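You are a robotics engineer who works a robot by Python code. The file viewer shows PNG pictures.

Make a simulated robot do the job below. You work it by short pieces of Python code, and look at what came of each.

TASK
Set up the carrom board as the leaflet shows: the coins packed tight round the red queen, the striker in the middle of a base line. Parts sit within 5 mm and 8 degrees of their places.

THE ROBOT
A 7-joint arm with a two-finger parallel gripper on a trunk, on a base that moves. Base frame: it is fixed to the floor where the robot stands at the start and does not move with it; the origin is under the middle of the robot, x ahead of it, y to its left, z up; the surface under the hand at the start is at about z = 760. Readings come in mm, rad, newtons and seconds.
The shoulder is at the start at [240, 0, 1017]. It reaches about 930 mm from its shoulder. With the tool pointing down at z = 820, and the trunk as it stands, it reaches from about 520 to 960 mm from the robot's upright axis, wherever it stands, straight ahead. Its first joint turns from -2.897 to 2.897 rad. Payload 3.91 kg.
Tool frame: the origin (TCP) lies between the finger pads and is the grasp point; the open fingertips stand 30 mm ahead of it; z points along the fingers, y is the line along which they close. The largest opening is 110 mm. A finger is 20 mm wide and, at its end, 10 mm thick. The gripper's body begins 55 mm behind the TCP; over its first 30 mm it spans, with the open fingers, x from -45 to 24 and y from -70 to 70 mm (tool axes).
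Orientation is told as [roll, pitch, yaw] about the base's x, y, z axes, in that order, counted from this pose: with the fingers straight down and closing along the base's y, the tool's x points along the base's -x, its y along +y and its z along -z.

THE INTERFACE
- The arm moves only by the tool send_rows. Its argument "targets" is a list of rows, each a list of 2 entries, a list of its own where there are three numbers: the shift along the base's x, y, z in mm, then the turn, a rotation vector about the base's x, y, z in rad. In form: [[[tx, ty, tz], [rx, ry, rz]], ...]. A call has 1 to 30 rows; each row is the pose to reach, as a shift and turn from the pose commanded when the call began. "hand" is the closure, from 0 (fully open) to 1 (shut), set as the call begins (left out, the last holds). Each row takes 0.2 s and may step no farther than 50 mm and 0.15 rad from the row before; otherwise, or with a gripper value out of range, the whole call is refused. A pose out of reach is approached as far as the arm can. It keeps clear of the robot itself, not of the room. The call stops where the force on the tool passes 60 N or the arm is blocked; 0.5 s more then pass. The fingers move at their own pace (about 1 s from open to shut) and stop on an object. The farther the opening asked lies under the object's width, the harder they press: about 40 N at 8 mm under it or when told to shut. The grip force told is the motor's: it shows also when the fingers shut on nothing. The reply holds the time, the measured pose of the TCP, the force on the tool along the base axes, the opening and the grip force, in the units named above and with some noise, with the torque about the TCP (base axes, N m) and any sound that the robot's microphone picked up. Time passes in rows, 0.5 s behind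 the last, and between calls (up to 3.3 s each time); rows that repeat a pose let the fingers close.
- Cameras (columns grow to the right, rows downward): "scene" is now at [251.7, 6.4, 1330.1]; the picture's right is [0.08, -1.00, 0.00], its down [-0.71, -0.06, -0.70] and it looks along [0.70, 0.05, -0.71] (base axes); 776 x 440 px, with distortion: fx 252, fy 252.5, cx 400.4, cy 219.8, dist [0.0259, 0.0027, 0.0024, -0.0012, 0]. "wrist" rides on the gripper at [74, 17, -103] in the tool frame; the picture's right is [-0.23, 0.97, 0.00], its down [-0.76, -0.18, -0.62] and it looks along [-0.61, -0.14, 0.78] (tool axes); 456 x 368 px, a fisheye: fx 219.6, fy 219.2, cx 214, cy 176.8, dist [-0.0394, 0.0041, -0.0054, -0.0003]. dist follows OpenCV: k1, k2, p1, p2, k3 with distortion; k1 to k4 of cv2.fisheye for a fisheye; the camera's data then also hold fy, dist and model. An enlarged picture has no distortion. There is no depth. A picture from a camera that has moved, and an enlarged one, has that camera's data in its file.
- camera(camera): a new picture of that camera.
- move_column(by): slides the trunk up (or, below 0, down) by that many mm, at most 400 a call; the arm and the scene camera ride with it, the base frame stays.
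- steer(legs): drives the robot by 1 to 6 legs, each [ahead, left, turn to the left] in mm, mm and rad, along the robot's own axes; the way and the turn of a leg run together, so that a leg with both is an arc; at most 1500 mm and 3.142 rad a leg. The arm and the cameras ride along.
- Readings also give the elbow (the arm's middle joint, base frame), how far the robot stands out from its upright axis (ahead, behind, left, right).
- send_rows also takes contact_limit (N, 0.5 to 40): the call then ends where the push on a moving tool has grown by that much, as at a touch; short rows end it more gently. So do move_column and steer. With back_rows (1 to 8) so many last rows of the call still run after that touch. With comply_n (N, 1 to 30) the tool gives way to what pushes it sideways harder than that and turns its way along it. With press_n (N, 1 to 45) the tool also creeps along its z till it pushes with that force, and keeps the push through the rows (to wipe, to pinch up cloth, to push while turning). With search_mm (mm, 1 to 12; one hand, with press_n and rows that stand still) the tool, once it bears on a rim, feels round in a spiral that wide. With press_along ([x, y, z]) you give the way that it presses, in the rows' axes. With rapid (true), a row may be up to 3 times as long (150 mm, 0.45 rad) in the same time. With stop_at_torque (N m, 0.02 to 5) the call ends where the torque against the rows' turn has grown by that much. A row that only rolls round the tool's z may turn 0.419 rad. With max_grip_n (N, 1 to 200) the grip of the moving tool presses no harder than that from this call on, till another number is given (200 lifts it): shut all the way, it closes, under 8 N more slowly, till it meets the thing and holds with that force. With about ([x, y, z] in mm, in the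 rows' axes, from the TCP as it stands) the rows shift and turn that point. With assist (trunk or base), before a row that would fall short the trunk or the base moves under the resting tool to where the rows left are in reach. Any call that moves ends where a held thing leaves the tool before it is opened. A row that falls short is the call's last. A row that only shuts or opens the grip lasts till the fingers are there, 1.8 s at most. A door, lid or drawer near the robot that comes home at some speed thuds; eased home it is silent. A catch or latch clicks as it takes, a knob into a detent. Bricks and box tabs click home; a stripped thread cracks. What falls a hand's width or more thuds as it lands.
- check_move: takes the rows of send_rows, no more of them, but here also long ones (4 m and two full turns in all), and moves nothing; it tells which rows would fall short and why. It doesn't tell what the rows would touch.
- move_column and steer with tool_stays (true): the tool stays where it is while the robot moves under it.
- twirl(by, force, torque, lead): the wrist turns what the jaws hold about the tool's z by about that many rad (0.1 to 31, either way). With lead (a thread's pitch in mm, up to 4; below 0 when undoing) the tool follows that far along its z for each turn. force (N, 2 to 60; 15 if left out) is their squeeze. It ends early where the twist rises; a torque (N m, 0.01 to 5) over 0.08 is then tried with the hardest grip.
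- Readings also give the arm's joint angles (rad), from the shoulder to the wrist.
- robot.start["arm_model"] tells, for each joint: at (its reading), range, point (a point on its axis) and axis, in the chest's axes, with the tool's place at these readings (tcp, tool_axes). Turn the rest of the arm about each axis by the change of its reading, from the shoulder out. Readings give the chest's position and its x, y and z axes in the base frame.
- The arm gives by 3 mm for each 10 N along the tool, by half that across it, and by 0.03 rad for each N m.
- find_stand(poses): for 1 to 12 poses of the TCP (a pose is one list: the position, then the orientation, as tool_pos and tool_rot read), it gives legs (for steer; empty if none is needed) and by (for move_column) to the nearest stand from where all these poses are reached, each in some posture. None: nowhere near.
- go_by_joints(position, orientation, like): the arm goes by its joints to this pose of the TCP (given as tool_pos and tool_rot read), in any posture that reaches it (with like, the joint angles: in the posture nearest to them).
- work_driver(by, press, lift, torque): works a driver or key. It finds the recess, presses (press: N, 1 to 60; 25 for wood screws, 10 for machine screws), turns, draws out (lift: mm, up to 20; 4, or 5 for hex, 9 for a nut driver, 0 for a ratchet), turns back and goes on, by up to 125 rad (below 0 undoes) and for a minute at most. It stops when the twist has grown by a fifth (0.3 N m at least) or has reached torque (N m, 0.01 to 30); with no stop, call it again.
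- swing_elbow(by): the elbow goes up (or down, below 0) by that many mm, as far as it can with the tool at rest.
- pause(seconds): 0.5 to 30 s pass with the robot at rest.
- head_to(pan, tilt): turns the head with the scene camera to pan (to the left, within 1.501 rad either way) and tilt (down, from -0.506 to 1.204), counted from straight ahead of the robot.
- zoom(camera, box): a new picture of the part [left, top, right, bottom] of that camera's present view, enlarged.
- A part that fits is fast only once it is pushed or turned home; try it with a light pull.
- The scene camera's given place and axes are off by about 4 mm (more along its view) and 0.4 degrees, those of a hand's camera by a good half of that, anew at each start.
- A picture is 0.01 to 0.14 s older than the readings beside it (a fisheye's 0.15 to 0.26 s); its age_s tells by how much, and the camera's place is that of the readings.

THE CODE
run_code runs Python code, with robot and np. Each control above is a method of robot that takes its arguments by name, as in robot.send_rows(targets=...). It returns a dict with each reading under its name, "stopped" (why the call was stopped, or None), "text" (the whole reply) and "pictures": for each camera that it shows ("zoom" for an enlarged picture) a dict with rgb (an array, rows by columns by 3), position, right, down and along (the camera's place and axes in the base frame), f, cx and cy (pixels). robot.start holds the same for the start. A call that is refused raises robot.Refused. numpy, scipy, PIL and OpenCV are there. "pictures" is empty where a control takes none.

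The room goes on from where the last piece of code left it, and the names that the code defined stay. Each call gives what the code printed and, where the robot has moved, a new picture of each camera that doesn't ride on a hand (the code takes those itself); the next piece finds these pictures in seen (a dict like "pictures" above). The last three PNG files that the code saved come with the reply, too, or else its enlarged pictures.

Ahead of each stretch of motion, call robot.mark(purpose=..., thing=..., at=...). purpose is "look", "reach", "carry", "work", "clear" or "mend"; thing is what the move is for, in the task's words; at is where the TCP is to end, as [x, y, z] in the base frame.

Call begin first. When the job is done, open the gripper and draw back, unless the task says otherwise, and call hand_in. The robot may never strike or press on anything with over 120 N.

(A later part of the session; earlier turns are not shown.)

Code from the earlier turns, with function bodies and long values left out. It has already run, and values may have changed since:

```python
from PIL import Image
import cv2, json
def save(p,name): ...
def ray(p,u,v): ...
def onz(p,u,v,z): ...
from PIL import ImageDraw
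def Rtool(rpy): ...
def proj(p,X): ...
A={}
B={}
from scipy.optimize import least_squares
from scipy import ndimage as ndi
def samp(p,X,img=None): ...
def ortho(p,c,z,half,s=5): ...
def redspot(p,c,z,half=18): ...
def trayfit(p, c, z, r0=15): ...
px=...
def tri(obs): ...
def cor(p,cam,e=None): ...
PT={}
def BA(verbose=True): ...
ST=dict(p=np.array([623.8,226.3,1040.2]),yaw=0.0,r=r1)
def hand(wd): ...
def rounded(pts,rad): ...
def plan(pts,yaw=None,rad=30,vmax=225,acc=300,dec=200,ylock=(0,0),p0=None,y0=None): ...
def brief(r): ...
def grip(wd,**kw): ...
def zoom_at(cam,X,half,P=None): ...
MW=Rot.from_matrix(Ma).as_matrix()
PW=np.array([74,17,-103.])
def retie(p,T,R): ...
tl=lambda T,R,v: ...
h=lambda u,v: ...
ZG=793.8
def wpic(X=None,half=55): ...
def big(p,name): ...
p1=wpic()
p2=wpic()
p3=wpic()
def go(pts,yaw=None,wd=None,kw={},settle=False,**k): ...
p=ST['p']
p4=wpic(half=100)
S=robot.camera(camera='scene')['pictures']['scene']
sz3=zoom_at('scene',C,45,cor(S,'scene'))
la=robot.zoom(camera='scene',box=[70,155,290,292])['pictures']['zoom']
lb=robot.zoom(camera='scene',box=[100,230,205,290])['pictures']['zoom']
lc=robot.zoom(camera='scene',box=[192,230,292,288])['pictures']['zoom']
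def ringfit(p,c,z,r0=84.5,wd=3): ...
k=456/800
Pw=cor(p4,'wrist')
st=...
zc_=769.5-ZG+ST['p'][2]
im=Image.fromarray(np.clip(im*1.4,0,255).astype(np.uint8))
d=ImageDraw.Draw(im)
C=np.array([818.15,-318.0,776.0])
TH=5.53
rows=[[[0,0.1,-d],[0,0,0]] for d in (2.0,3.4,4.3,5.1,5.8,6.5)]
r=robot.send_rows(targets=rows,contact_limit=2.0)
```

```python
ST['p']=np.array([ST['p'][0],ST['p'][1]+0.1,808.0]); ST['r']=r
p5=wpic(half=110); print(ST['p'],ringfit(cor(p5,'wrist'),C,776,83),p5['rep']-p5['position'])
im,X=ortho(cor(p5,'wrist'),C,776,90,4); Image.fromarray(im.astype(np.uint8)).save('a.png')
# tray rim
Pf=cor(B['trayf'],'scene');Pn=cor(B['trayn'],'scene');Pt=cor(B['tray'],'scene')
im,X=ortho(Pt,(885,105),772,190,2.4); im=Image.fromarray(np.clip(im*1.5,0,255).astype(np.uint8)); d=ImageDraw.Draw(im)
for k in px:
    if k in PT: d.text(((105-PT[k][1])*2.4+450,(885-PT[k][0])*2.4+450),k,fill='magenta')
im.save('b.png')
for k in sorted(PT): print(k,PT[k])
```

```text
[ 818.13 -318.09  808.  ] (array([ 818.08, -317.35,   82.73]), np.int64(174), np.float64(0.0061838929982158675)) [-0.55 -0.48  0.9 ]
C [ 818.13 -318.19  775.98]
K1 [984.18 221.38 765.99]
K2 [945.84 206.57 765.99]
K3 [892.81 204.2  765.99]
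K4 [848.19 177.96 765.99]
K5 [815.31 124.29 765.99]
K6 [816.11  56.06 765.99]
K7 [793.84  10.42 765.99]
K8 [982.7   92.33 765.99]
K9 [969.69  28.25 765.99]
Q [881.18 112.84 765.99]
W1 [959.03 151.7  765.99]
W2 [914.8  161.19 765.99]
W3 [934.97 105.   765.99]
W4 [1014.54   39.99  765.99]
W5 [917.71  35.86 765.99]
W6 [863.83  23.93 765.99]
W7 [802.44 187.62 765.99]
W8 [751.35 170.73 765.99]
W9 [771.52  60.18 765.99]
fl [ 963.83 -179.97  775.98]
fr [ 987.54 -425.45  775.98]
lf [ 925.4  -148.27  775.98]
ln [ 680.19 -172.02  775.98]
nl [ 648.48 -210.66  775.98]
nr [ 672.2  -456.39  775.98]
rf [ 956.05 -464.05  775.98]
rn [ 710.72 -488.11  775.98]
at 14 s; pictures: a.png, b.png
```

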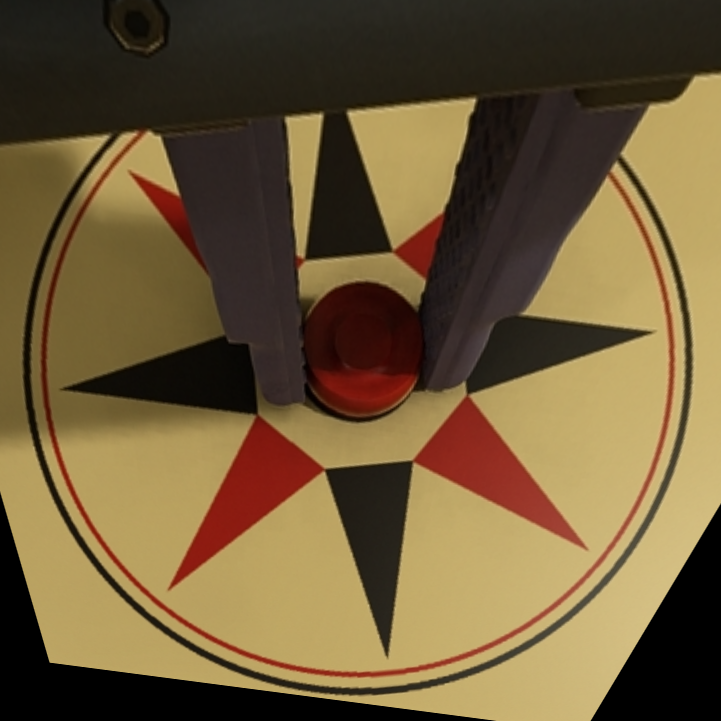

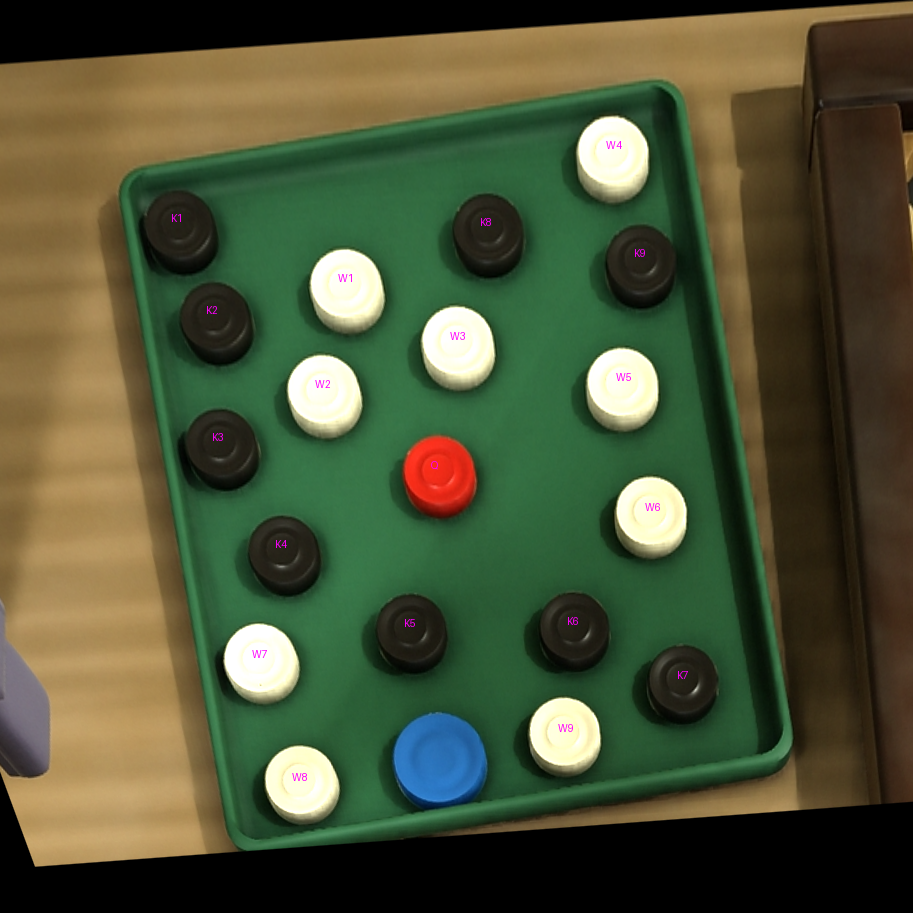

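```python
ta=np.radians(9.3); tu=np.array([np.cos(ta),np.sin(ta)]); tv=np.array([-np.sin(ta),np.cos(ta)]); tc=np.array([880.,105.])
import matplotlib
```

```text
Traceback (most recent call last):
  File "code21", line 3, in <module>
    import matplotlib
ModuleNotFoundError: No module named 'matplotlib'
at 14 s; pictures: none, as the robot has not moved
```

```python
ta=np.radians(9.3); tu=np.array([np.cos(ta),np.sin(ta)]); tv=np.array([-np.sin(ta),np.cos(ta)]); tc=np.array([880.,105.])
def tortho(p,u0,v0,z,half=35,s=6,gain=2.0):
    n=int(2*half*s)+1; g=(np.arange(n)-(n-1)/2)/s
    X=np.zeros((n,n,3)); X[...,:2]=tc+(u0-g)[:,None,None]*tu+(v0-g)[None,:,None]*tv; X[...,2]=z
    im=Image.fromarray(np.clip(255*(samp(p,X)/255*gain)**0.8,0,255).astype(np.uint8)); d=ImageDraw.Draw(im)
    for t in range(-30,31,10):
        c=(n-1)/2-t*s; d.line([0,c,8,c],fill='yellow'); d.text((10,c-5),str(u0+t),fill='yellow'); d.line([c,0,c,8],fill='yellow'); d.text((c-8,10),str(v0+t),fill='yellow')
        for t2 in range(-30,31,10): d.point((c,(n-1)/2-t2*s),fill='yellow')
    return np.array(im)
Pa=cor(A['tray'],'scene')
Image.fromarray(np.vstack([np.hstack([tortho(p,120,v,772) for v in (90,-90)]) for p in (Pa,Pf)])).save('a.png')
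Image.fromarray(np.vstack([np.hstack([tortho(p,-120,v,772) for v in (90,30,-90)]) for p in (Pa,Pn)])).save('b.png')
for k in px:
    if k in PT: print(k,np.array([(PT[k][:2]-tc)@tu,(PT[k][:2]-tc)@tv]))
```

```text
Q [2.43 7.55]
K1 [121.62  98.02]
K2 [81.39 89.6 ]
K3 [28.67 95.82]
K4 [-19.6   77.15]
K5 [-60.72  29.49]
K6 [-70.96 -37.97]
K7 [-100.31  -79.41]
K8 [ 99.3 -29.1]
K9 [ 76.11 -90.23]
W1 [85.54 33.31]
W2 [43.43 49.83]
W3 [54.25 -8.88]
W4 [122.27 -85.9 ]
W5 [ 26.04 -74.33]
W6 [-29.06 -77.39]
W7 [-63.19  94.07]
W8 [-116.34   85.66]
W9 [-114.3  -26.7]
at 14 s; pictures: a.png, b.png
```

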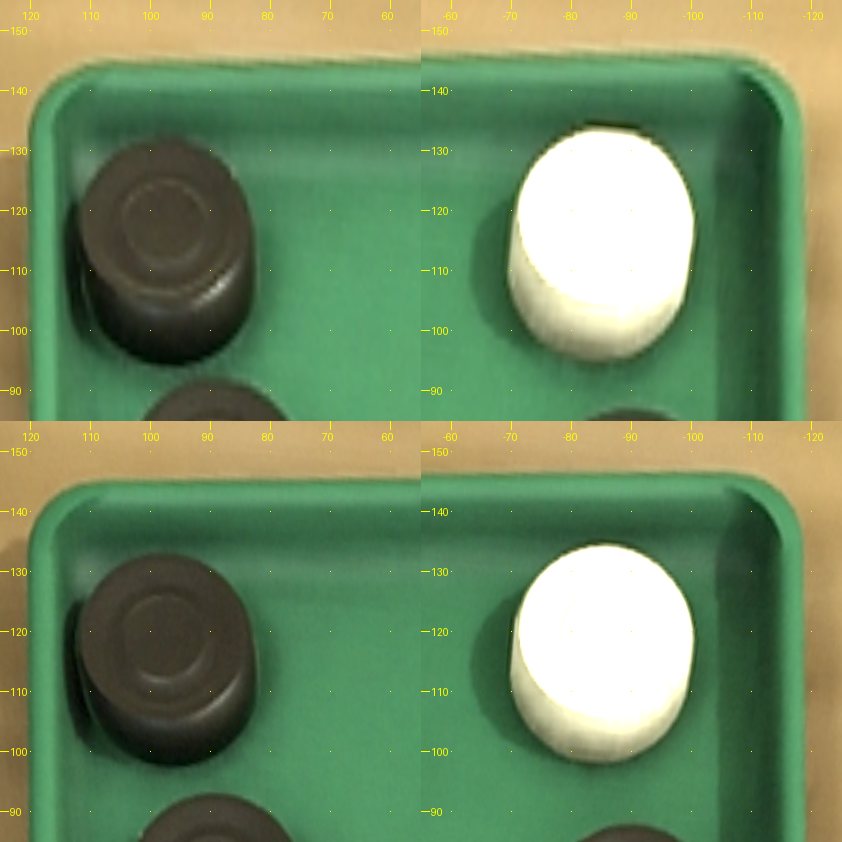

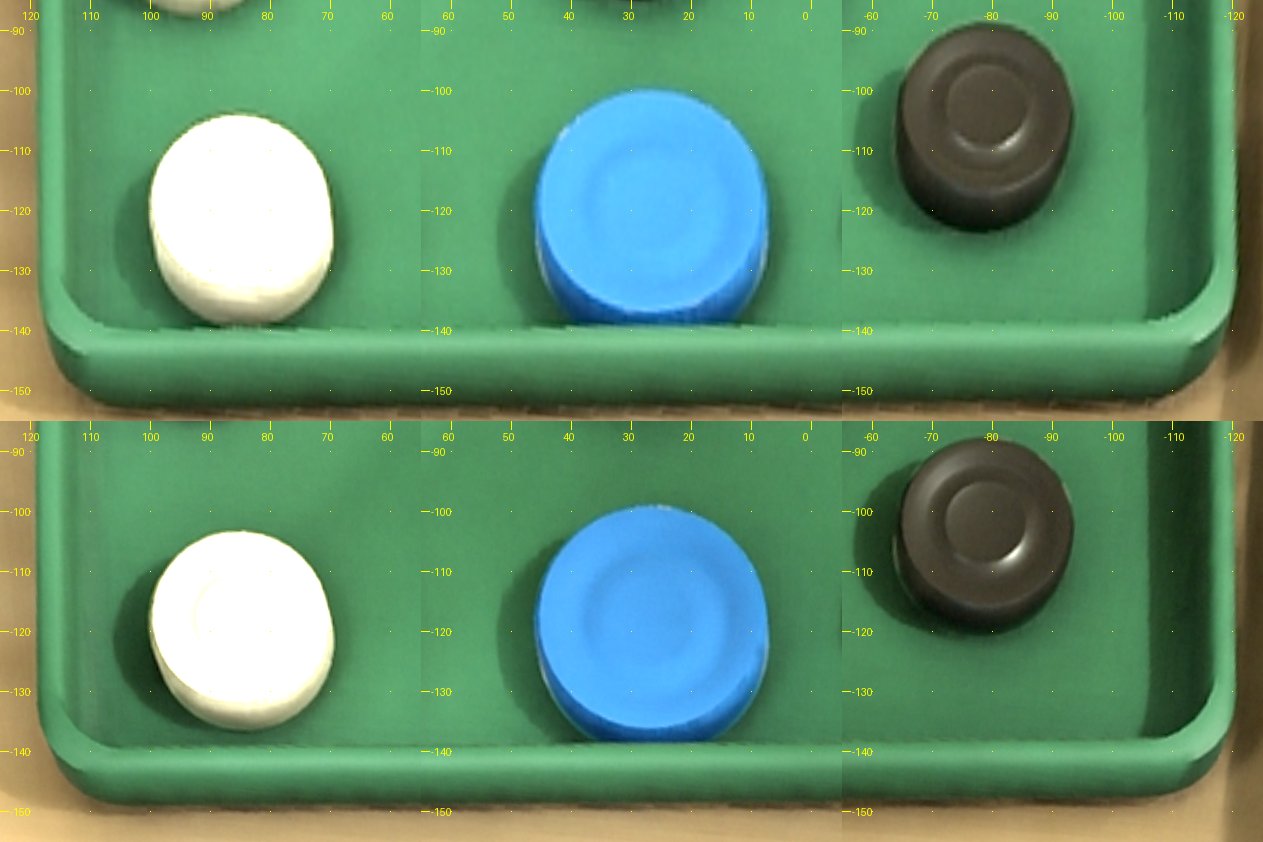

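```python
ta=np.radians(9.7); tu=np.array([np.cos(ta),np.sin(ta)]); tv=np.array([-np.sin(ta),np.cos(ta)]); tc=np.array([880.,105.])+1.0*tu
t93=np.radians(9.3); PT['S']=np.r_[np.array([880,105])+(-116.3)*np.array([np.cos(t93),np.sin(t93)])+26.9*np.array([-np.sin(t93),np.cos(t93)]),766]
TRAY={k:PT[k][:2].copy() for k in px if k!='Q'}
un=lambda a:np.array([np.cos(np.radians(a)),np.sin(np.radians(a))])
def clear(T,yaw,wd,others,walls=True):
    f,l=un(yaw),un(yaw+90); m=99
    for sg in (1,-1):
        c=T+sg*(wd/2+5)*l
        if walls:
            for a in (1,-1):
                for b in (1,-1):
                    q=c+a*10*f+b*5*l-tc; m=min(m,140-abs(q@tu),115-abs(q@tv))
        for k,o in others.items():
            d=o-c; m=min(m,np.hypot(max(abs(d@f)-10,0),max(abs(d@l)-5,0))-(20 if k=='S' else 15))
    return m
PITCH=30.8
SEQ=[('W6',0,1,5.5),('K7',60,1,65.5),('W5',120,1,125.5),('K6',180,1,5.5),('W3',240,1,65.5),('K5',300,1,125.5),
     ('K8',330,3**.5,155.5),('K4',150,3**.5,155.5),('K9',90,3**.5,95.5),('K3',270,3**.5,95.5),('K2',210,3**.5,35.5),('K1',30,3**.5,35.5),
     ('W7',120,2,125.5),('W2',300,2,125.5),('W1',240,2,65.5),('W9',60,2,65.5),('W4',0,2,5.5),('W8',180,2,5.5)]
left=dict(TRAY)
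for i,(k,al,rr,ps) in enumerate(SEQ):
    c=left.pop(k); sg=np.sign(un(al+TH)@un(ps)); off=4 if (rr==2 or i==5) else 2.5
    print(k,ps,sg,' '.join(f"{y}:{clear(c+sg*off*un(y),y,40,left):.0f}" for y in range(0,181,10)))
def inhand(p,zmid=27.8,r=15):
    pc=cor(p,'wrist'); M=np.c_[p['right'],p['down'],p['along']]@MW.T; T=p['position']-M@PW
    f=cv2.GaussianBlur(p['rgb'].astype(np.float32),(0,0),1.0); F=(f[...,1]-f[...,0])/(f[...,1]+f[...,0]+6)
    xs=np.arange(-32,32.01,.1); ys=np.linspace(-2,2,9)
    X=T+np.stack([np.broadcast_to(-xs,(9,len(xs))),np.broadcast_to(ys[:,None],(9,len(xs))),np.full((9,len(xs)),zmid)],-1)@M.T
    G=samp(pc,X,F).mean(0)>0.13
    i0=len(xs)//2; a=xs[i0+np.argmax(G[i0:])]; b=xs[i0-np.argmax(G[:i0+1][::-1])]
    return (a+b)/2,a-b
print(inhand(p1),inhand(p2),inhand(p3))
```

```text
W6 5.5 1.0 0:6 10:8 20:7 30:7 40:8 50:10 60:12 70:9 80:8 90:9 100:10 110:10 120:9 130:11 140:13 150:10 160:8 170:7 180:7
K7 65.5 1.0 0:3 10:6 20:5 30:6 40:7 50:7 60:9 70:8 80:7 90:7 100:8 110:6 120:5 130:3 140:4 150:6 160:6 170:5 180:5
W5 125.5 1.0 0:9 10:10 20:10 30:10 40:9 50:6 60:5 70:6 80:8 90:7 100:7 110:9 120:12 130:17 140:15 150:13 160:11 170:10 180:10
K6 5.5 -1.0 0:21 10:17 20:13 30:9 40:4 50:-0 60:-3 70:-2 80:-0 90:-0 100:-1 110:1 120:5 130:9 140:14 150:18 160:22 170:22 180:23
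W3 65.5 -1.0 0:9 10:12 20:15 30:13 40:8 50:5 60:3 70:4 80:4 90:3 100:2 110:4 120:8 130:7 140:7 150:7 160:7 170:5 180:5
K5 125.5 -1.0 0:18 10:20 20:19 30:19 40:15 50:10 60:6 70:3 80:3 90:4 100:6 110:5 120:6 130:8 140:11 150:16 160:17 170:15 180:15
K8 155.5 -1.0 0:16 10:16 20:15 30:16 40:16 50:14 60:14 70:12 80:11 90:11 100:12 110:10 120:9 130:10 140:11 150:13 160:16 170:17 180:15
K4 155.5 1.0 0:7 10:8 20:6 30:5 40:6 50:3 60:1 70:1 80:2 90:1 100:-1 110:1 120:4 130:6 140:6 150:7 160:5 170:5 180:6
K9 95.5 1.0 0:-7 10:-6 20:-7 30:-7 40:-5 50:-3 60:-1 70:1 80:-1 90:-0 100:1 110:1 120:0 130:2 140:-1 150:-4 160:-6 170:-7 180:-7
K3 95.5 -1.0 0:-12 10:-11 20:-11 30:-11 40:-10 50:-8 60:-6 70:-2 80:2 90:7 100:8 110:6 120:2 130:-2 140:-6 150:-8 160:-10 170:-11 180:-11
K2 35.5 -1.0 0:-6 10:-4 20:-5 30:-5 40:-4 50:-2 60:1 70:5 80:-0 90:-4 100:-5 110:-4 120:-4 130:-6 140:-6 150:-2 160:-4 170:-5 180:-5
K1 35.5 1.0 0:-13 10:-12 20:-14 30:-15 40:-14 50:-13 60:-12 70:-14 80:-14 90:-13 100:-11 110:-12 120:-12 130:-11 140:-11 150:-13 160:-14 170:-15 180:-14
W7 125.5 1.0 0:-10 10:-10 20:-12 30:-13 40:-12 50:-11 60:-9 70:-7 80:-3 90:2 100:6 110:1 120:-3 130:-7 140:-10 150:-12 160:-13 170:-12 180:-11
W2 125.5 -1.0 0:25 10:21 20:17 30:13 40:8 50:3 60:0 70:-0 80:0 90:-1 100:-3 110:-2 120:2 130:7 140:11 150:15 160:19 170:21 180:17
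W1 65.5 -1.0 0:44 10:49 20:44 30:39 40:35 50:31 60:28 70:26 80:25 90:25 100:25 110:23 120:22 130:22 140:23 150:25 160:28 170:32 180:36
W9 65.5 1.0 0:3 10:4 20:3 30:1 40:1 50:1 60:-2 70:-5 80:-6 90:-6 100:-6 110:-7 120:-8 130:-8 140:-7 150:-5 160:-3 170:1 180:3
W4 5.5 1.0 0:-4 10:-2 20:-2 30:-4 40:-8 50:-11 60:-13 70:-14 80:-14 90:-13 100:-11 110:-11 120:-11 130:-10 140:-7 150:-4 160:-1 170:-2 180:-2
W8 5.5 -1.0 0:-3 10:-2 20:-2 30:-2 40:-4 50:-7 60:-9 70:-10 80:-10 90:-9 100:-7 110:-7 120:-7 130:-6 140:-3 150:-1 160:-1 170:-2 180:-2
(np.float64(-0.2499999999995488), np.float64(32.90000000000047)) (np.float64(0.7500000000004654), np.float64(33.30000000000047)) (np.float64(0.7500000000004654), np.float64(33.30000000000047))
at 14 s; pictures: none, as the robot has not moved
```

```python
R3=3**.5
SEQ=[('W9',0,1,5.5),('K7',60,1,65.5),('W5',120,1,125.5),('K6',180,1,5.5),('W6',240,1,65.5),('K5',300,1,125.5),
     ('K3',330,R3,155.5),('K4',150,R3,155.5),('K9',90,R3,95.5),('K2',270,R3,95.5),('K8',30,R3,35.5),('K1',210,R3,35.5),
     ('W7',300,2,125.5),('W2',120,2,125.5),('W1',240,2,65.5),('W3',60,2,65.5),('W4',180,2,5.5),('W8',0,2,5.5)]
def pickpose(i,left,yprev):
    k,al,rr,ps=SEQ[i]; c=left[k]; oth={a:b for a,b in left.items() if a!=k}
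    sg=np.sign(un(al+TH)@un(ps)); off=3.5 if (rr==2 or i==5) else 2.0; best=None
    for y in np.arange(0.5,176,2.5):
        for b in np.arange(-3,3.1,.5):
            T=c+sg*off*un(y)+b*un(y+90); cl=min(clear(T,y,40,oth),5-abs(b))
            sc=cl-0.004*(abs(y-yprev)+1.5*abs(y-ps))
            if best is None or sc>best[0]: best=(sc,T,y,b,cl)
    return best[1:]
left=dict(TRAY); yp=6
for i in range(18):
    print(SEQ[i],pickpose(i,left,yp)); left.pop(SEQ[i][0]); yp=SEQ[i][3]
ZT=862; ZB=807.9
def cname(k): return 'white coin' if k[0]=='W' else 'black coin' if k[0]=='K' else 'striker'
fl=lambda v:[round(float(a),1) for a in v]
def release(name):
    robot.mark(purpose='clear',thing=name,at=fl(ST['p'])); return grip(40)
def reach(i,settle=False,z=ZG):
    k=SEQ[i][0]; T,y,b,cl=pickpose(i,TRAY,ST['yaw']); p=ST['p']
    robot.mark(purpose='reach',thing=cname(k),at=fl([T[0],T[1],ZG]))
    return go([[p[0],p[1],ZT],[T[0],T[1],ZT],[T[0],T[1],z]],yaw=y,wd=40,rad=[(40,130),(130,42)],ylock=(20,45),dec=160,settle=settle)
HOLD={}
def take(i):
    r=grip(0); p=wpic(); x,ln=inhand(p); HOLD.update(x=x-0.45,pic=p); TRAY.pop(SEQ[i][0]); print('in hand',x-0.45,ln)
    assert 28<r['grip_width']<29.6 and abs(ln-33.3)<1.5
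    return r
release('red queen')
r=reach(0); take(0); big(HOLD['pic'],'a.png')
def board(name='b.png',show=True):
    Sx=robot.camera(camera='scene')['pictures']['scene']; p=cor(zoom_at('scene',C,55,cor(Sx,'scene')),'scene')
    rf=ringfit(p,C,776,83)[0]; d0=np.r_[rf[:2]-C[:2],0]; p['position']=p['position']-d0
    im,X=ortho(p,C,783.5,95,4.5); im=Image.fromarray(np.clip(255*(im/255)**.75,0,255).astype(np.uint8)); d=ImageDraw.Draw(im); n=(im.size[0]-1)/2
    for al,rr in [(0,0)]+[s[1:3] for s in SEQ]:
        o=rr*PITCH*un(al+TH); u,v=n-o[1]*4.5,n-o[0]*4.5; d.line([u-5,v,u+5,v],fill='cyan'); d.line([u,v-5,u,v+5],fill='cyan')
    if show: im.save(name)
    print('ring',rf); return p
pb=board()
```

```text
('W9', 0, 1, 5.5) (array([773.58,  60.06]), np.float64(10.5), np.float64(-0.5), np.float64(4.126503627988587))
('K7', 60, 1, 65.5) (array([794.67,  12.24]), np.float64(65.5), np.float64(0.0), np.float64(5.0))
('W5', 120, 1, 125.5) (array([916.55,  37.48]), np.float64(125.5), np.float64(0.0), np.float64(5.0))
('K6', 180, 1, 5.5) (array([814.12,  55.87]), np.float64(5.5), np.float64(0.0), np.float64(5.0))
('W6', 240, 1, 65.5) (array([863.  ,  22.11]), np.float64(65.5), np.float64(0.0), np.float64(5.0))
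('K5', 300, 1, 125.5) (array([817.34, 121.44]), np.float64(125.5), np.float64(0.0), np.float64(5.0))
('K3', 330, 1.7320508075688772, 155.5) (array([893.51, 202.32]), np.float64(110.5), np.float64(0.0), np.float64(5.0))
('K4', 150, 1.7320508075688772, 155.5) (array([846.37, 178.79]), np.float64(155.5), np.float64(0.0), np.float64(5.0))
('K9', 90, 1.7320508075688772, 95.5) (array([967.43,  29.95]), np.float64(98.0), np.float64(2.0), np.float64(3.0))
('K2', 270, 1.7320508075688772, 95.5) (array([946.02, 204.34]), np.float64(68.0), np.float64(-1.0), np.float64(3.926522898139069))
('K8', 30, 1.7320508075688772, 35.5) (array([984.32,  93.49]), np.float64(35.5), np.float64(0.0), np.float64(5.0))
('K1', 210, 1.7320508075688772, 35.5) (array([981.05, 220.74]), np.float64(63.0), np.float64(2.5), np.float64(-8.130547222899963))
('W7', 300, 2, 125.5) (array([803.94, 184.47]), np.float64(115.5), np.float64(0.0), np.float64(5.0))
('W2', 120, 2, 125.5) (array([912.77, 164.04]), np.float64(125.5), np.float64(0.0), np.float64(5.0))
('W1', 240, 2, 65.5) (array([957.58, 148.51]), np.float64(65.5), np.float64(0.0), np.float64(5.0))
('W3', 60, 2, 65.5) (array([936.42, 108.19]), np.float64(65.5), np.float64(0.0), np.float64(5.0))
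('W4', 180, 2, 5.5) (array([1010.66,   42.47]), np.float64(8.0), np.float64(3.0), np.float64(1.0699791334572666))
('W8', 0, 2, 5.5) (array([755.23, 168.25]), np.float64(8.0), np.float64(-3.0), np.float64(1.3477222846750578))
t 14.5 pos [817.8, -317.9, 807.7] err [-0.33  0.19 -0.3 ] rot [0.0, -0.001, 0.102] F [-1.5, 0.8, 1.0] w 39.6 0.0 stop None []
16 rows t 18.1 pos [773.2, 58.6, 794.4] err [-0.38 -1.46  0.6 ] rot [-0.004, -0.002, 0.185] F [-0.1, 0.5, 0.8] w 39.6 0.1 stop None []
t 19.5 pos [773.1, 58.6, 794.6] err [-0.48 -1.46  0.8 ] rot [-0.005, -0.002, 0.185] F [-0.2, 0.7, 0.0] w 28.6 15.4 stop None []
in hand -0.8999999999995516 32.30000000000046
ring [ 818.13 -318.03   82.97]
at 20 s; pictures: scene, a.png, b.png
```

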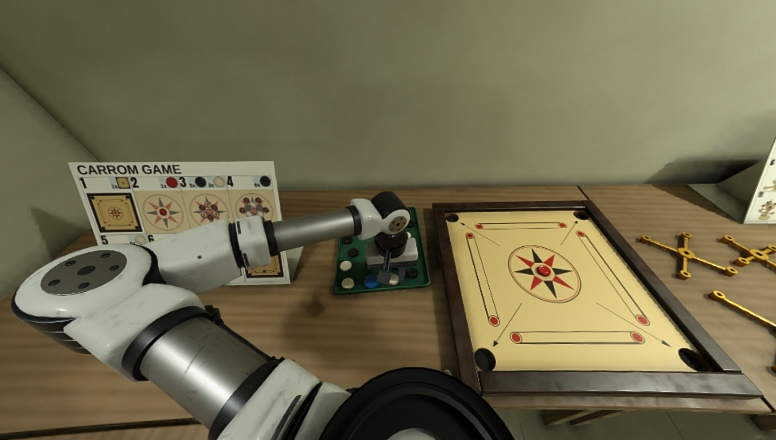

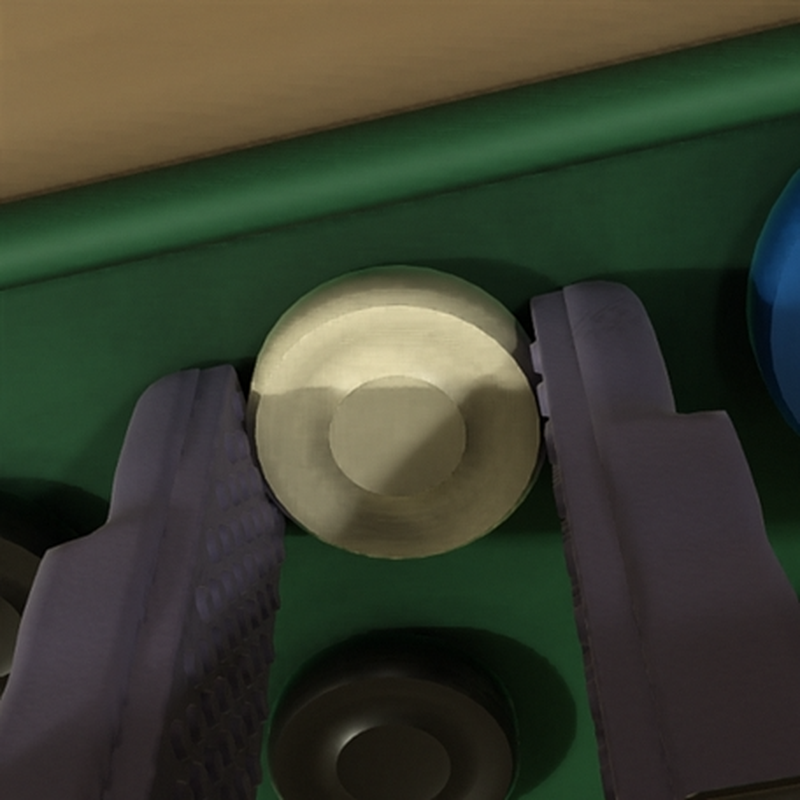

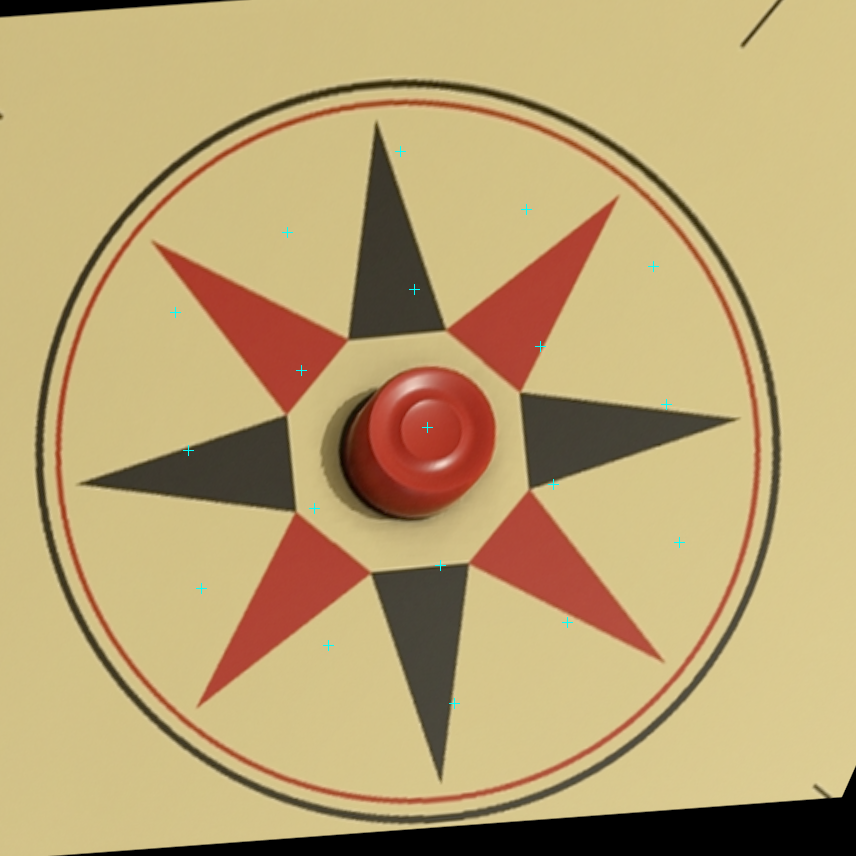

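```python
def topfit(p,c,z,rs=(6.8,14.0),win=3.5):
    L=np.log(cv2.GaussianBlur(p['rgb'].astype(np.float32),(0,0),0.7)+12)
    s=6; half=rs[-1]+win+3; n=int(2*half*s)+1; g=(np.arange(n)-(n-1)/2)/s
    X=np.zeros((n,n,3)); X[...,0]=c[0]+g[:,None]; X[...,1]=c[1]+g[None,:]; X[...,2]=z
    I=samp(p,X,L); gx=ndi.gaussian_filter(I,(1.2,1.2,0),order=(1,0,0)); gy=ndi.gaussian_filter(I,(1.2,1.2,0),order=(0,1,0))
    a=np.linspace(0,2*np.pi,72,endpoint=False); N=np.c_[np.cos(a),np.sin(a)]
    def G(Pt):
        ij=(Pt*s+(n-1)/2).astype(np.float32); sh=ij.shape[:-1]; ij=ij.reshape(-1,72,2)
        f=lambda im:cv2.remap(im,ij[...,1].copy(),ij[...,0].copy(),cv2.INTER_LINEAR)
        ax,ay=f(gx),f(gy); rad=np.linalg.norm(ax*N[:,:1]+ay*N[:,1:],axis=-1); tan=np.linalg.norm(ay*N[:,:1]-ax*N[:,1:],axis=-1)
        return np.maximum(rad-1.5*tan,0).reshape(sh)
    def best(c0,w,st,ks):
        o=np.arange(-w,w+1e-6,st); O=np.stack(np.meshgrid(o,o),-1).reshape(-1,2)+c0; b=None
        for k in ks:
            sc=sum(np.sqrt(np.minimum(G(O[:,None]+k*r*N),0.05)).mean(1) for r in rs); j=sc.argmax()
            if b is None or sc[j]>b[0]: b=(sc[j],O[j],k)
        return b
    b=best(np.zeros(2),win,.25,(.97,.985,1,1.015)); b=best(b[1],.4,.05,b[2]+np.arange(-.015,.016,.005))
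    return np.array(c[:2])+b[1],round(float(b[2]),3),round(float(b[0]),3)
print('queen',[(z,topfit(pb,C,z)[0]-C[:2]) for z in (783.5,784)],topfit(pb,C,784))
Tq=np.array([818.13,-318.09,808]); print('q in hand',topfit(cor(p5,'wrist'),Tq,784)[0]-Tq[:2],topfit(cor(p3,'wrist'),PT['Q'],770),PT['Q'])
def inhand2(p,rs=(6.8,14.0)):
    c,k,sc=topfit(cor(p,'wrist'),ST['p'],ST['p'][2]-23.9,rs,win=6); d=c-ST['p'][:2]
    return np.array([d@un(ST['yaw']),d@un(ST['yaw']+90)]),k,sc
print(inhand2(HOLD['pic'])); HOLD['o']=inhand2(HOLD['pic'])[0]
PL={'Q':topfit(pb,C,784)[0]}
CC=PL['Q'].copy()
def goal(i): return CC+SEQ[i][2]*PITCH*un(SEQ[i][1]+TH)
def carry(i,out=3.0,dz=1.2):
    k,al,rr,ps=SEQ[i]; g=goal(i); T=g-HOLD['o'][0]*un(ps)-HOLD['o'][1]*un(ps+90); T1=T+out*un(al+TH); p=ST['p']
    Tm=T if out<5 else T1
    robot.mark(purpose='carry',thing=cname(k),at=fl([Tm[0],Tm[1],ZB]))
    return go([[p[0],p[1],ZT],[T1[0],T1[1],ZT],[T1[0],T1[1],ZB+dz]],yaw=ps,rad=[(40,130),(130,36)],ylock=(25,35),dec=160,settle=True)
def survey(i,zc=None,near=None,name='a.png'):
    # positions in the board's own frame, from the wrist picture
    p=wpic(half=120); pc=cor(p,'wrist'); rf,n,_=ringfit(pc,C,776,83)
    zb=776-(pc['position'][2]-776)*(83/rf[2]-1); rf2,n,_=ringfit(pc,rf,zb,83); sh=rf2[:2]-C[:2]
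    p2=wpic(X=np.r_[goal(i)-10*un(SEQ[i][1]+TH),784],half=70); pc2=cor(p2,'wrist')
    g0=ST['p'][:2]+HOLD['o'][0]*un(ST['yaw']) if near is None else near
    c,k,sc=topfit(pc2,g0,ST['p'][2]-23.9 if near is None else zb+8); c=c-sh
    print('board z %.2f n %d shift'%(zb,n),sh,'coin-goal',c-goal(i),k,sc)
    for kk,v in PL.items():
        if np.linalg.norm(v-goal(i))<36 and kk!=SEQ[i][0]:
            t=topfit(pc2,v+sh,zb+8,win=2.5); print('  ',kk,t[0]-sh-v,t[1:],'dist to goal %.1f'%np.linalg.norm(t[0]-sh-goal(i)))
    big(p2,name); return c,zb
r=carry(0); c,zb=survey(0)
```

```text
queen [(783.5, array([-0.45, -0.75])), (784, array([-0.8, -0.4]))] (array([ 817.35, -318.4 ]), 1.005, 0.413)
q in hand [ 0.3  -0.15] (array([881.53, 112.84]), 0.975, 0.417) [881.18 112.84 765.99]
(array([-1.13, -0.05]), 0.995, 0.394)
17 rows t 23.0 pos [850.8, -314.9, 809.8] err [-1.31  0.09  0.7 ] rot [0.0, -0.001, 0.099] F [-0.2, -0.2, 0.6] w 28.5 15.8 stop None []
board z 773.21 n 158 shift [1.61 0.2 ] coin-goal [1.28 0.09] 0.98 0.359
   Q [ 0.3  -0.55] (0.99, 0.429) dist to goal 30.6
at 23 s; pictures: scene, a.png
```

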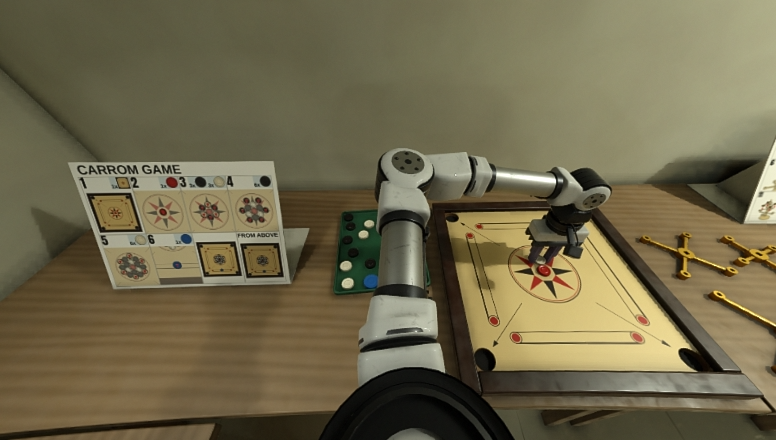

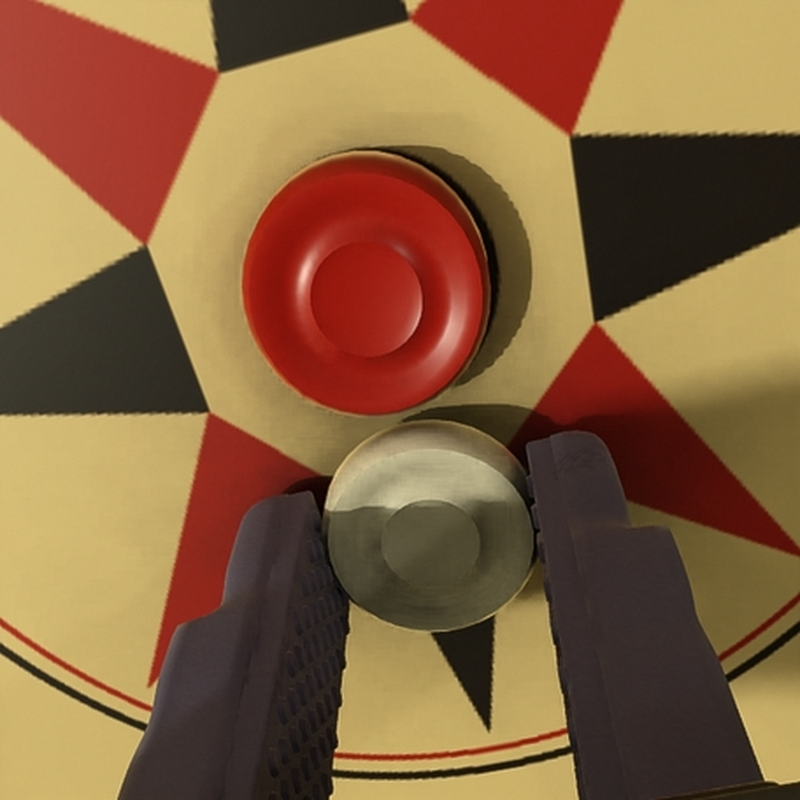

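```python
c,zb=survey(0)
p=wpic(half=120); print(p['f'],p['age_s'],p['rep']-p['position'],ringfit(cor(p,'wrist'),C,776,83))
p=wpic(X=C,half=110); print(p['f'],p['age_s'],ringfit(cor(p,'wrist'),C,776,83))
pr=robot.camera(camera='wrist')['pictures']['wrist']; pr=retie(pr,ST['p'],Rtool([0,0,np.radians(ST['yaw'])])); print(ringfit(cor(pr,'wrist'),C,776,83))
im,X=ortho(cor(p,'wrist'),C,776,95,4); im=Image.fromarray(im.astype(np.uint8)); d=ImageDraw.Draw(im); d.ellipse([380-332,380-332,380+332,380+332],outline='cyan'); im.save('b.png')
```

```text
board z 773.21 n 158 shift [1.61 0.2 ] coin-goal [1.27 0.04] 0.98 0.358
   Q [ 0.3  -0.45] (0.99, 0.429) dist to goal 30.5
277.7 0.206 [-1.32 -0.44  0.5 ] (array([ 818.98, -317.56,   81.32]), np.int64(158), np.float64(0.0015761455227902843))
281.7 0.206 (array([ 819.  , -317.59,   81.29]), np.int64(188), np.float64(0.005040748894195701))
(array([ 818.64, -317.77,   81.22]), np.int64(163), np.float64(0.09572016523375737))
at 23 s; pictures: a.png, b.png
```

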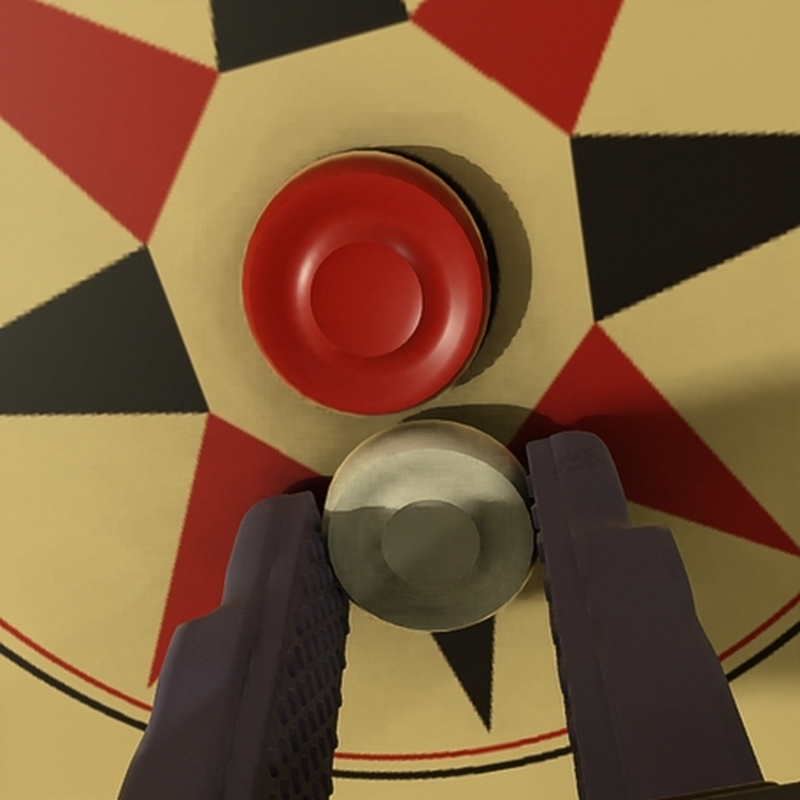

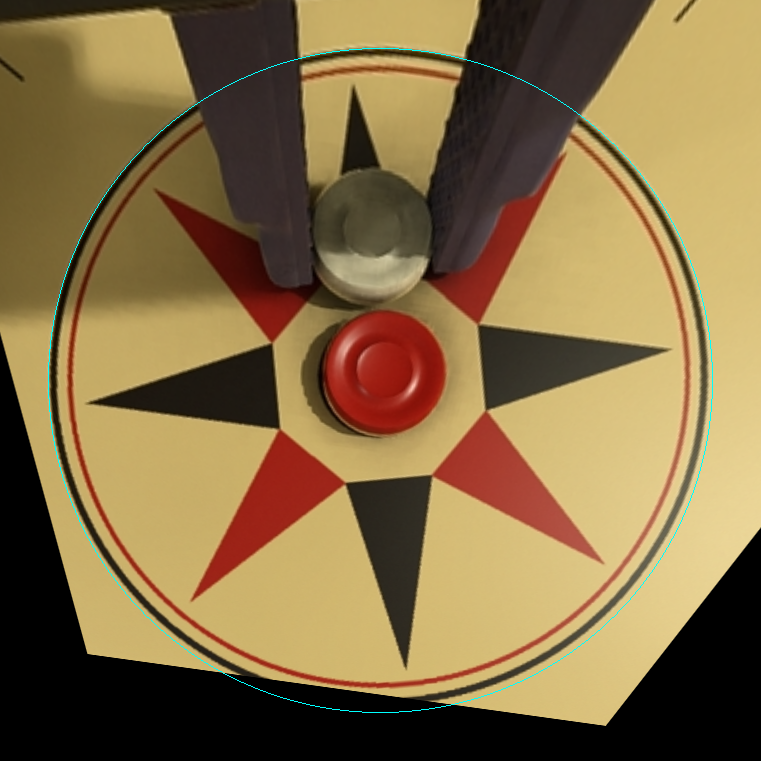

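```python
S=robot.camera(camera='scene')['pictures']['scene']; sz4=zoom_at('scene',ST['p']-[10,0,28],25,cor(S,'scene')); print(sz4['age_s'],sz4['position'],sz3['position'])
def fingers(p,T,yaw,wd):
    R=Rtool([0,0,np.radians(yaw)]); im=Image.fromarray(p['rgb']); d=ImageDraw.Draw(im)
    for sg in (1,-1):
        P=np.array([[10,sg*wd/2,30],[-10,sg*wd/2,30],[-10,sg*(wd/2+10),30],[10,sg*(wd/2+10),30],[10,sg*wd/2,30]])@R.T+T
        d.line([tuple(x) for x in proj(p,P)],fill='cyan')
    return np.array(im)
Image.fromarray(np.vstack([fingers(cor(sz4,'scene'),ST['p'],5.5,28.6),fingers(cor(sz3,'scene'),np.array([818.13,-318.19,812.5]),6,28.7)])).save('a.png')
print(topfit(cor(sz4,'scene'),goal(0),ST['p'][2]-23.9,win=5)[0]-goal(0))
print(robot.check_move(targets=[[[0,0,-1],[0,0,0]]]).keys())
```

```text
0.038 [ 430.4    6.3 1330.8] [ 430.4    6.4 1330.8]
[ 1.  -0.2]
dict_keys(['stopped', 'text', 'every row is in reach', 'pictures'])
at 23 s; pictures: scene, a.png
```

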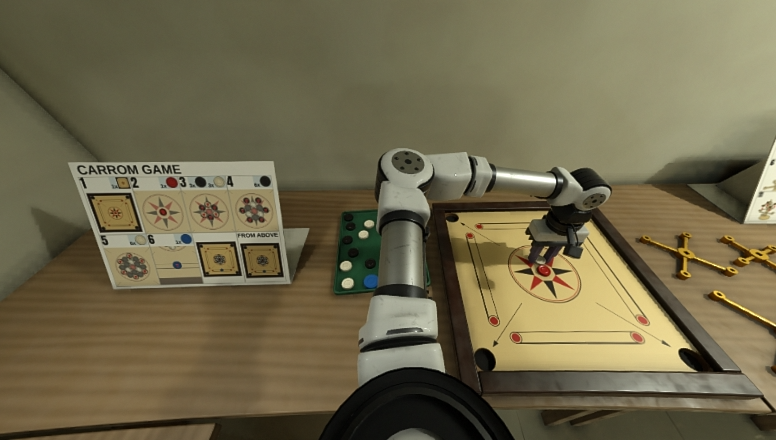

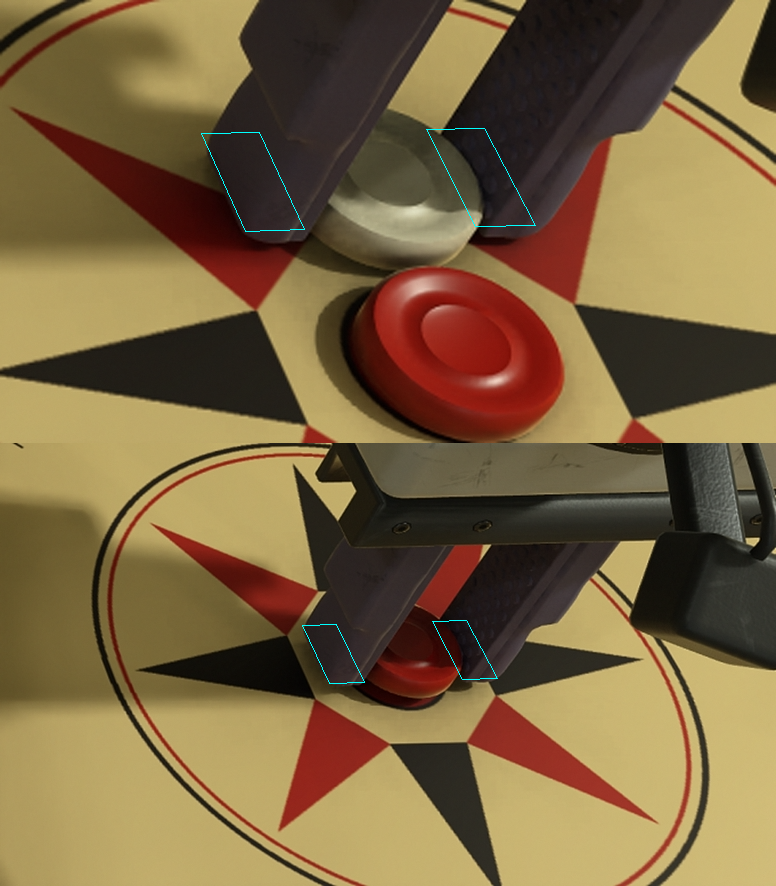

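```python
def nudge(d,z=None,still=1,**kw):
    X=np.r_[ST['p'][:2]+d,ST['p'][2] if z is None else z]; D=X-ST['p']
    rows=[[[float(a) for a in D*f],[0,0,0]] for f in [0.7,1]+[1]*still]
    r=robot.send_rows(targets=rows,**kw); ST.update(p=X,r=r); brief(r); return r
r=nudge(goal(0)-c,ZB); c,zb=survey(0)
```

```text
t 23.7 pos [850.2, -314.9, 808.7] err [-0.64  0.12  0.8 ] rot [0.0, -0.001, 0.099] F [-0.2, -0.5, -0.2] w 28.5 15.5 stop None []
board z 775.18 n 158 shift [1.33 0.17] coin-goal [0.18 0.08] 0.98 0.372
   Q [ 0.25 -0.5 ] (0.985, 0.432) dist to goal 30.6
at 24 s; pictures: scene, a.png
```

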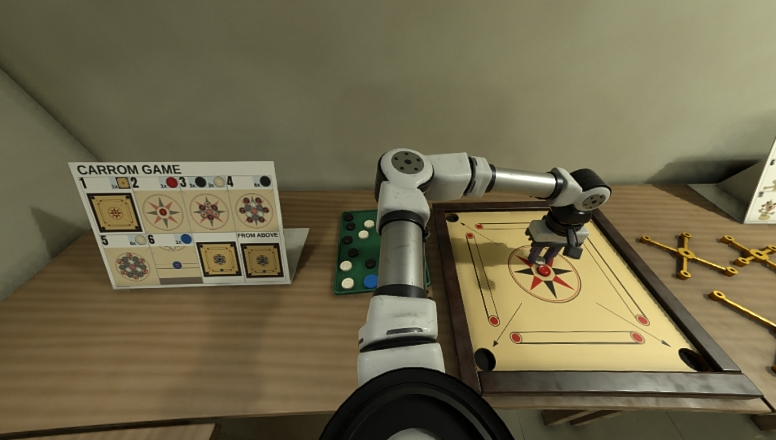

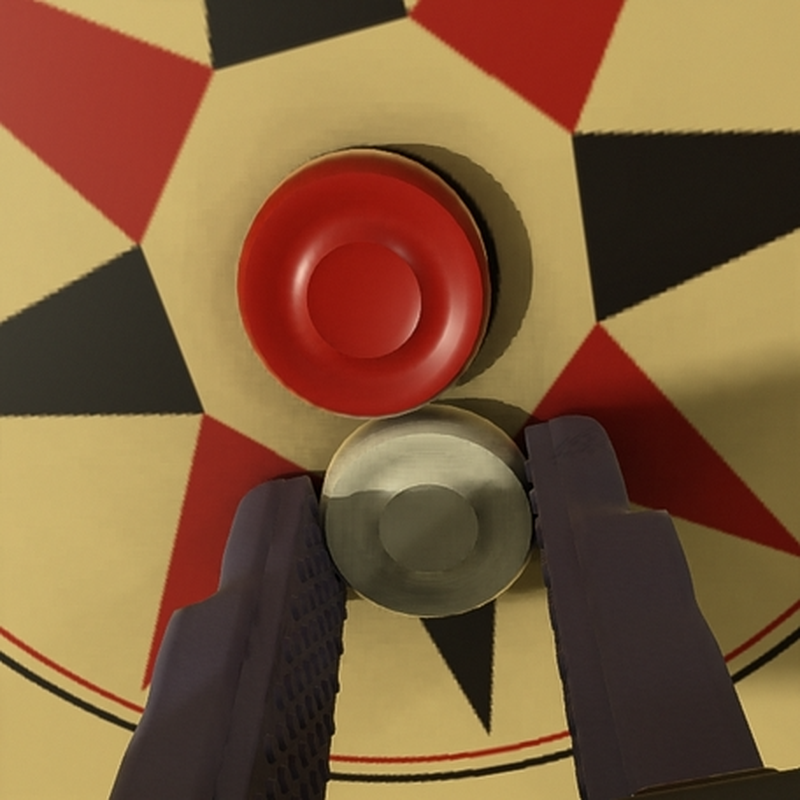

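```python
def take(i):
    r=grip(0); p=wpic(); o,k,sc=inhand2(p); HOLD.update(o=o,pic=p); TRAY.pop(SEQ[i][0]); print('in hand',o,k,sc,inhand(p))
    assert 28<r['grip_width']<29.6 and abs(o[1])<0.8 and abs(o[0]-inhand(p)[0]+.45)<1.2
    return r
def check(name='b.png'):
    p=board(show=False); im,X=ortho(p,C,784,90,4.5); im=Image.fromarray(np.clip(255*(im/255)**.7,0,255).astype(np.uint8)); d=ImageDraw.Draw(im); n=(im.size[0]-1)/2
    ideal={'Q':C[:2]}; ideal.update({s[0]:C[:2]+s[2]*PITCH*un(s[1]+TH) for s in SEQ})
    for k in PL:
        t=topfit(p,PL[k],784,win=3); print(k,'off place',t[0]-ideal[k],'moved',t[0]-PL[k],t[1:]); PL[k]=t[0]
        o=t[0]-C[:2]; u,v=n-o[1]*4.5,n-o[0]*4.5; d.ellipse([u-2,v-2,u+2,v+2],fill='lime')
    for k,g in ideal.items():
        o=g-C[:2]; u,v=n-o[1]*4.5,n-o[0]*4.5; d.line([u-5,v,u+5,v],fill='cyan'); d.line([u,v-5,u,v+5],fill='cyan')
    im.save(name)
release('white coin'); PL['W9']=c
r=reach(1); take(1); big(HOLD['pic'],'a.png'); check()
```

```text
t 24.5 pos [850.2, -314.9, 808.7] err [-0.64  0.12  0.8 ] rot [0.0, 0.001, 0.099] F [0.5, -0.6, -0.1] w 39.9 0.0 stop None []
15 rows t 27.8 pos [794.9, 12.4, 794.2] err [0.23 0.16 0.4 ] rot [0.002, 0.006, 1.142] F [-0.8, -0.2, -0.2] w 39.9 0.1 stop None []
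t 29.2 pos [794.6, 12.3, 794.2] err [-0.07  0.06  0.4 ] rot [-0.004, 0.002, 1.141] F [0.3, 0.5, -0.6] w 29.0 15.8 stop None []
in hand [ 0.22 -0.12] 0.99 0.407 (np.float64(1.0500000000004697), np.float64(31.100000000000442))
ring [ 818.12 -318.07   82.97]
Q off place [-0.7  -0.45] moved [ 0.1  -0.05] (1.01, 0.416)
W9 off place [-0.52  0.03] moved [0.1  0.35] (1.01, 0.383)
at 29 s; pictures: scene, a.png, b.png
```

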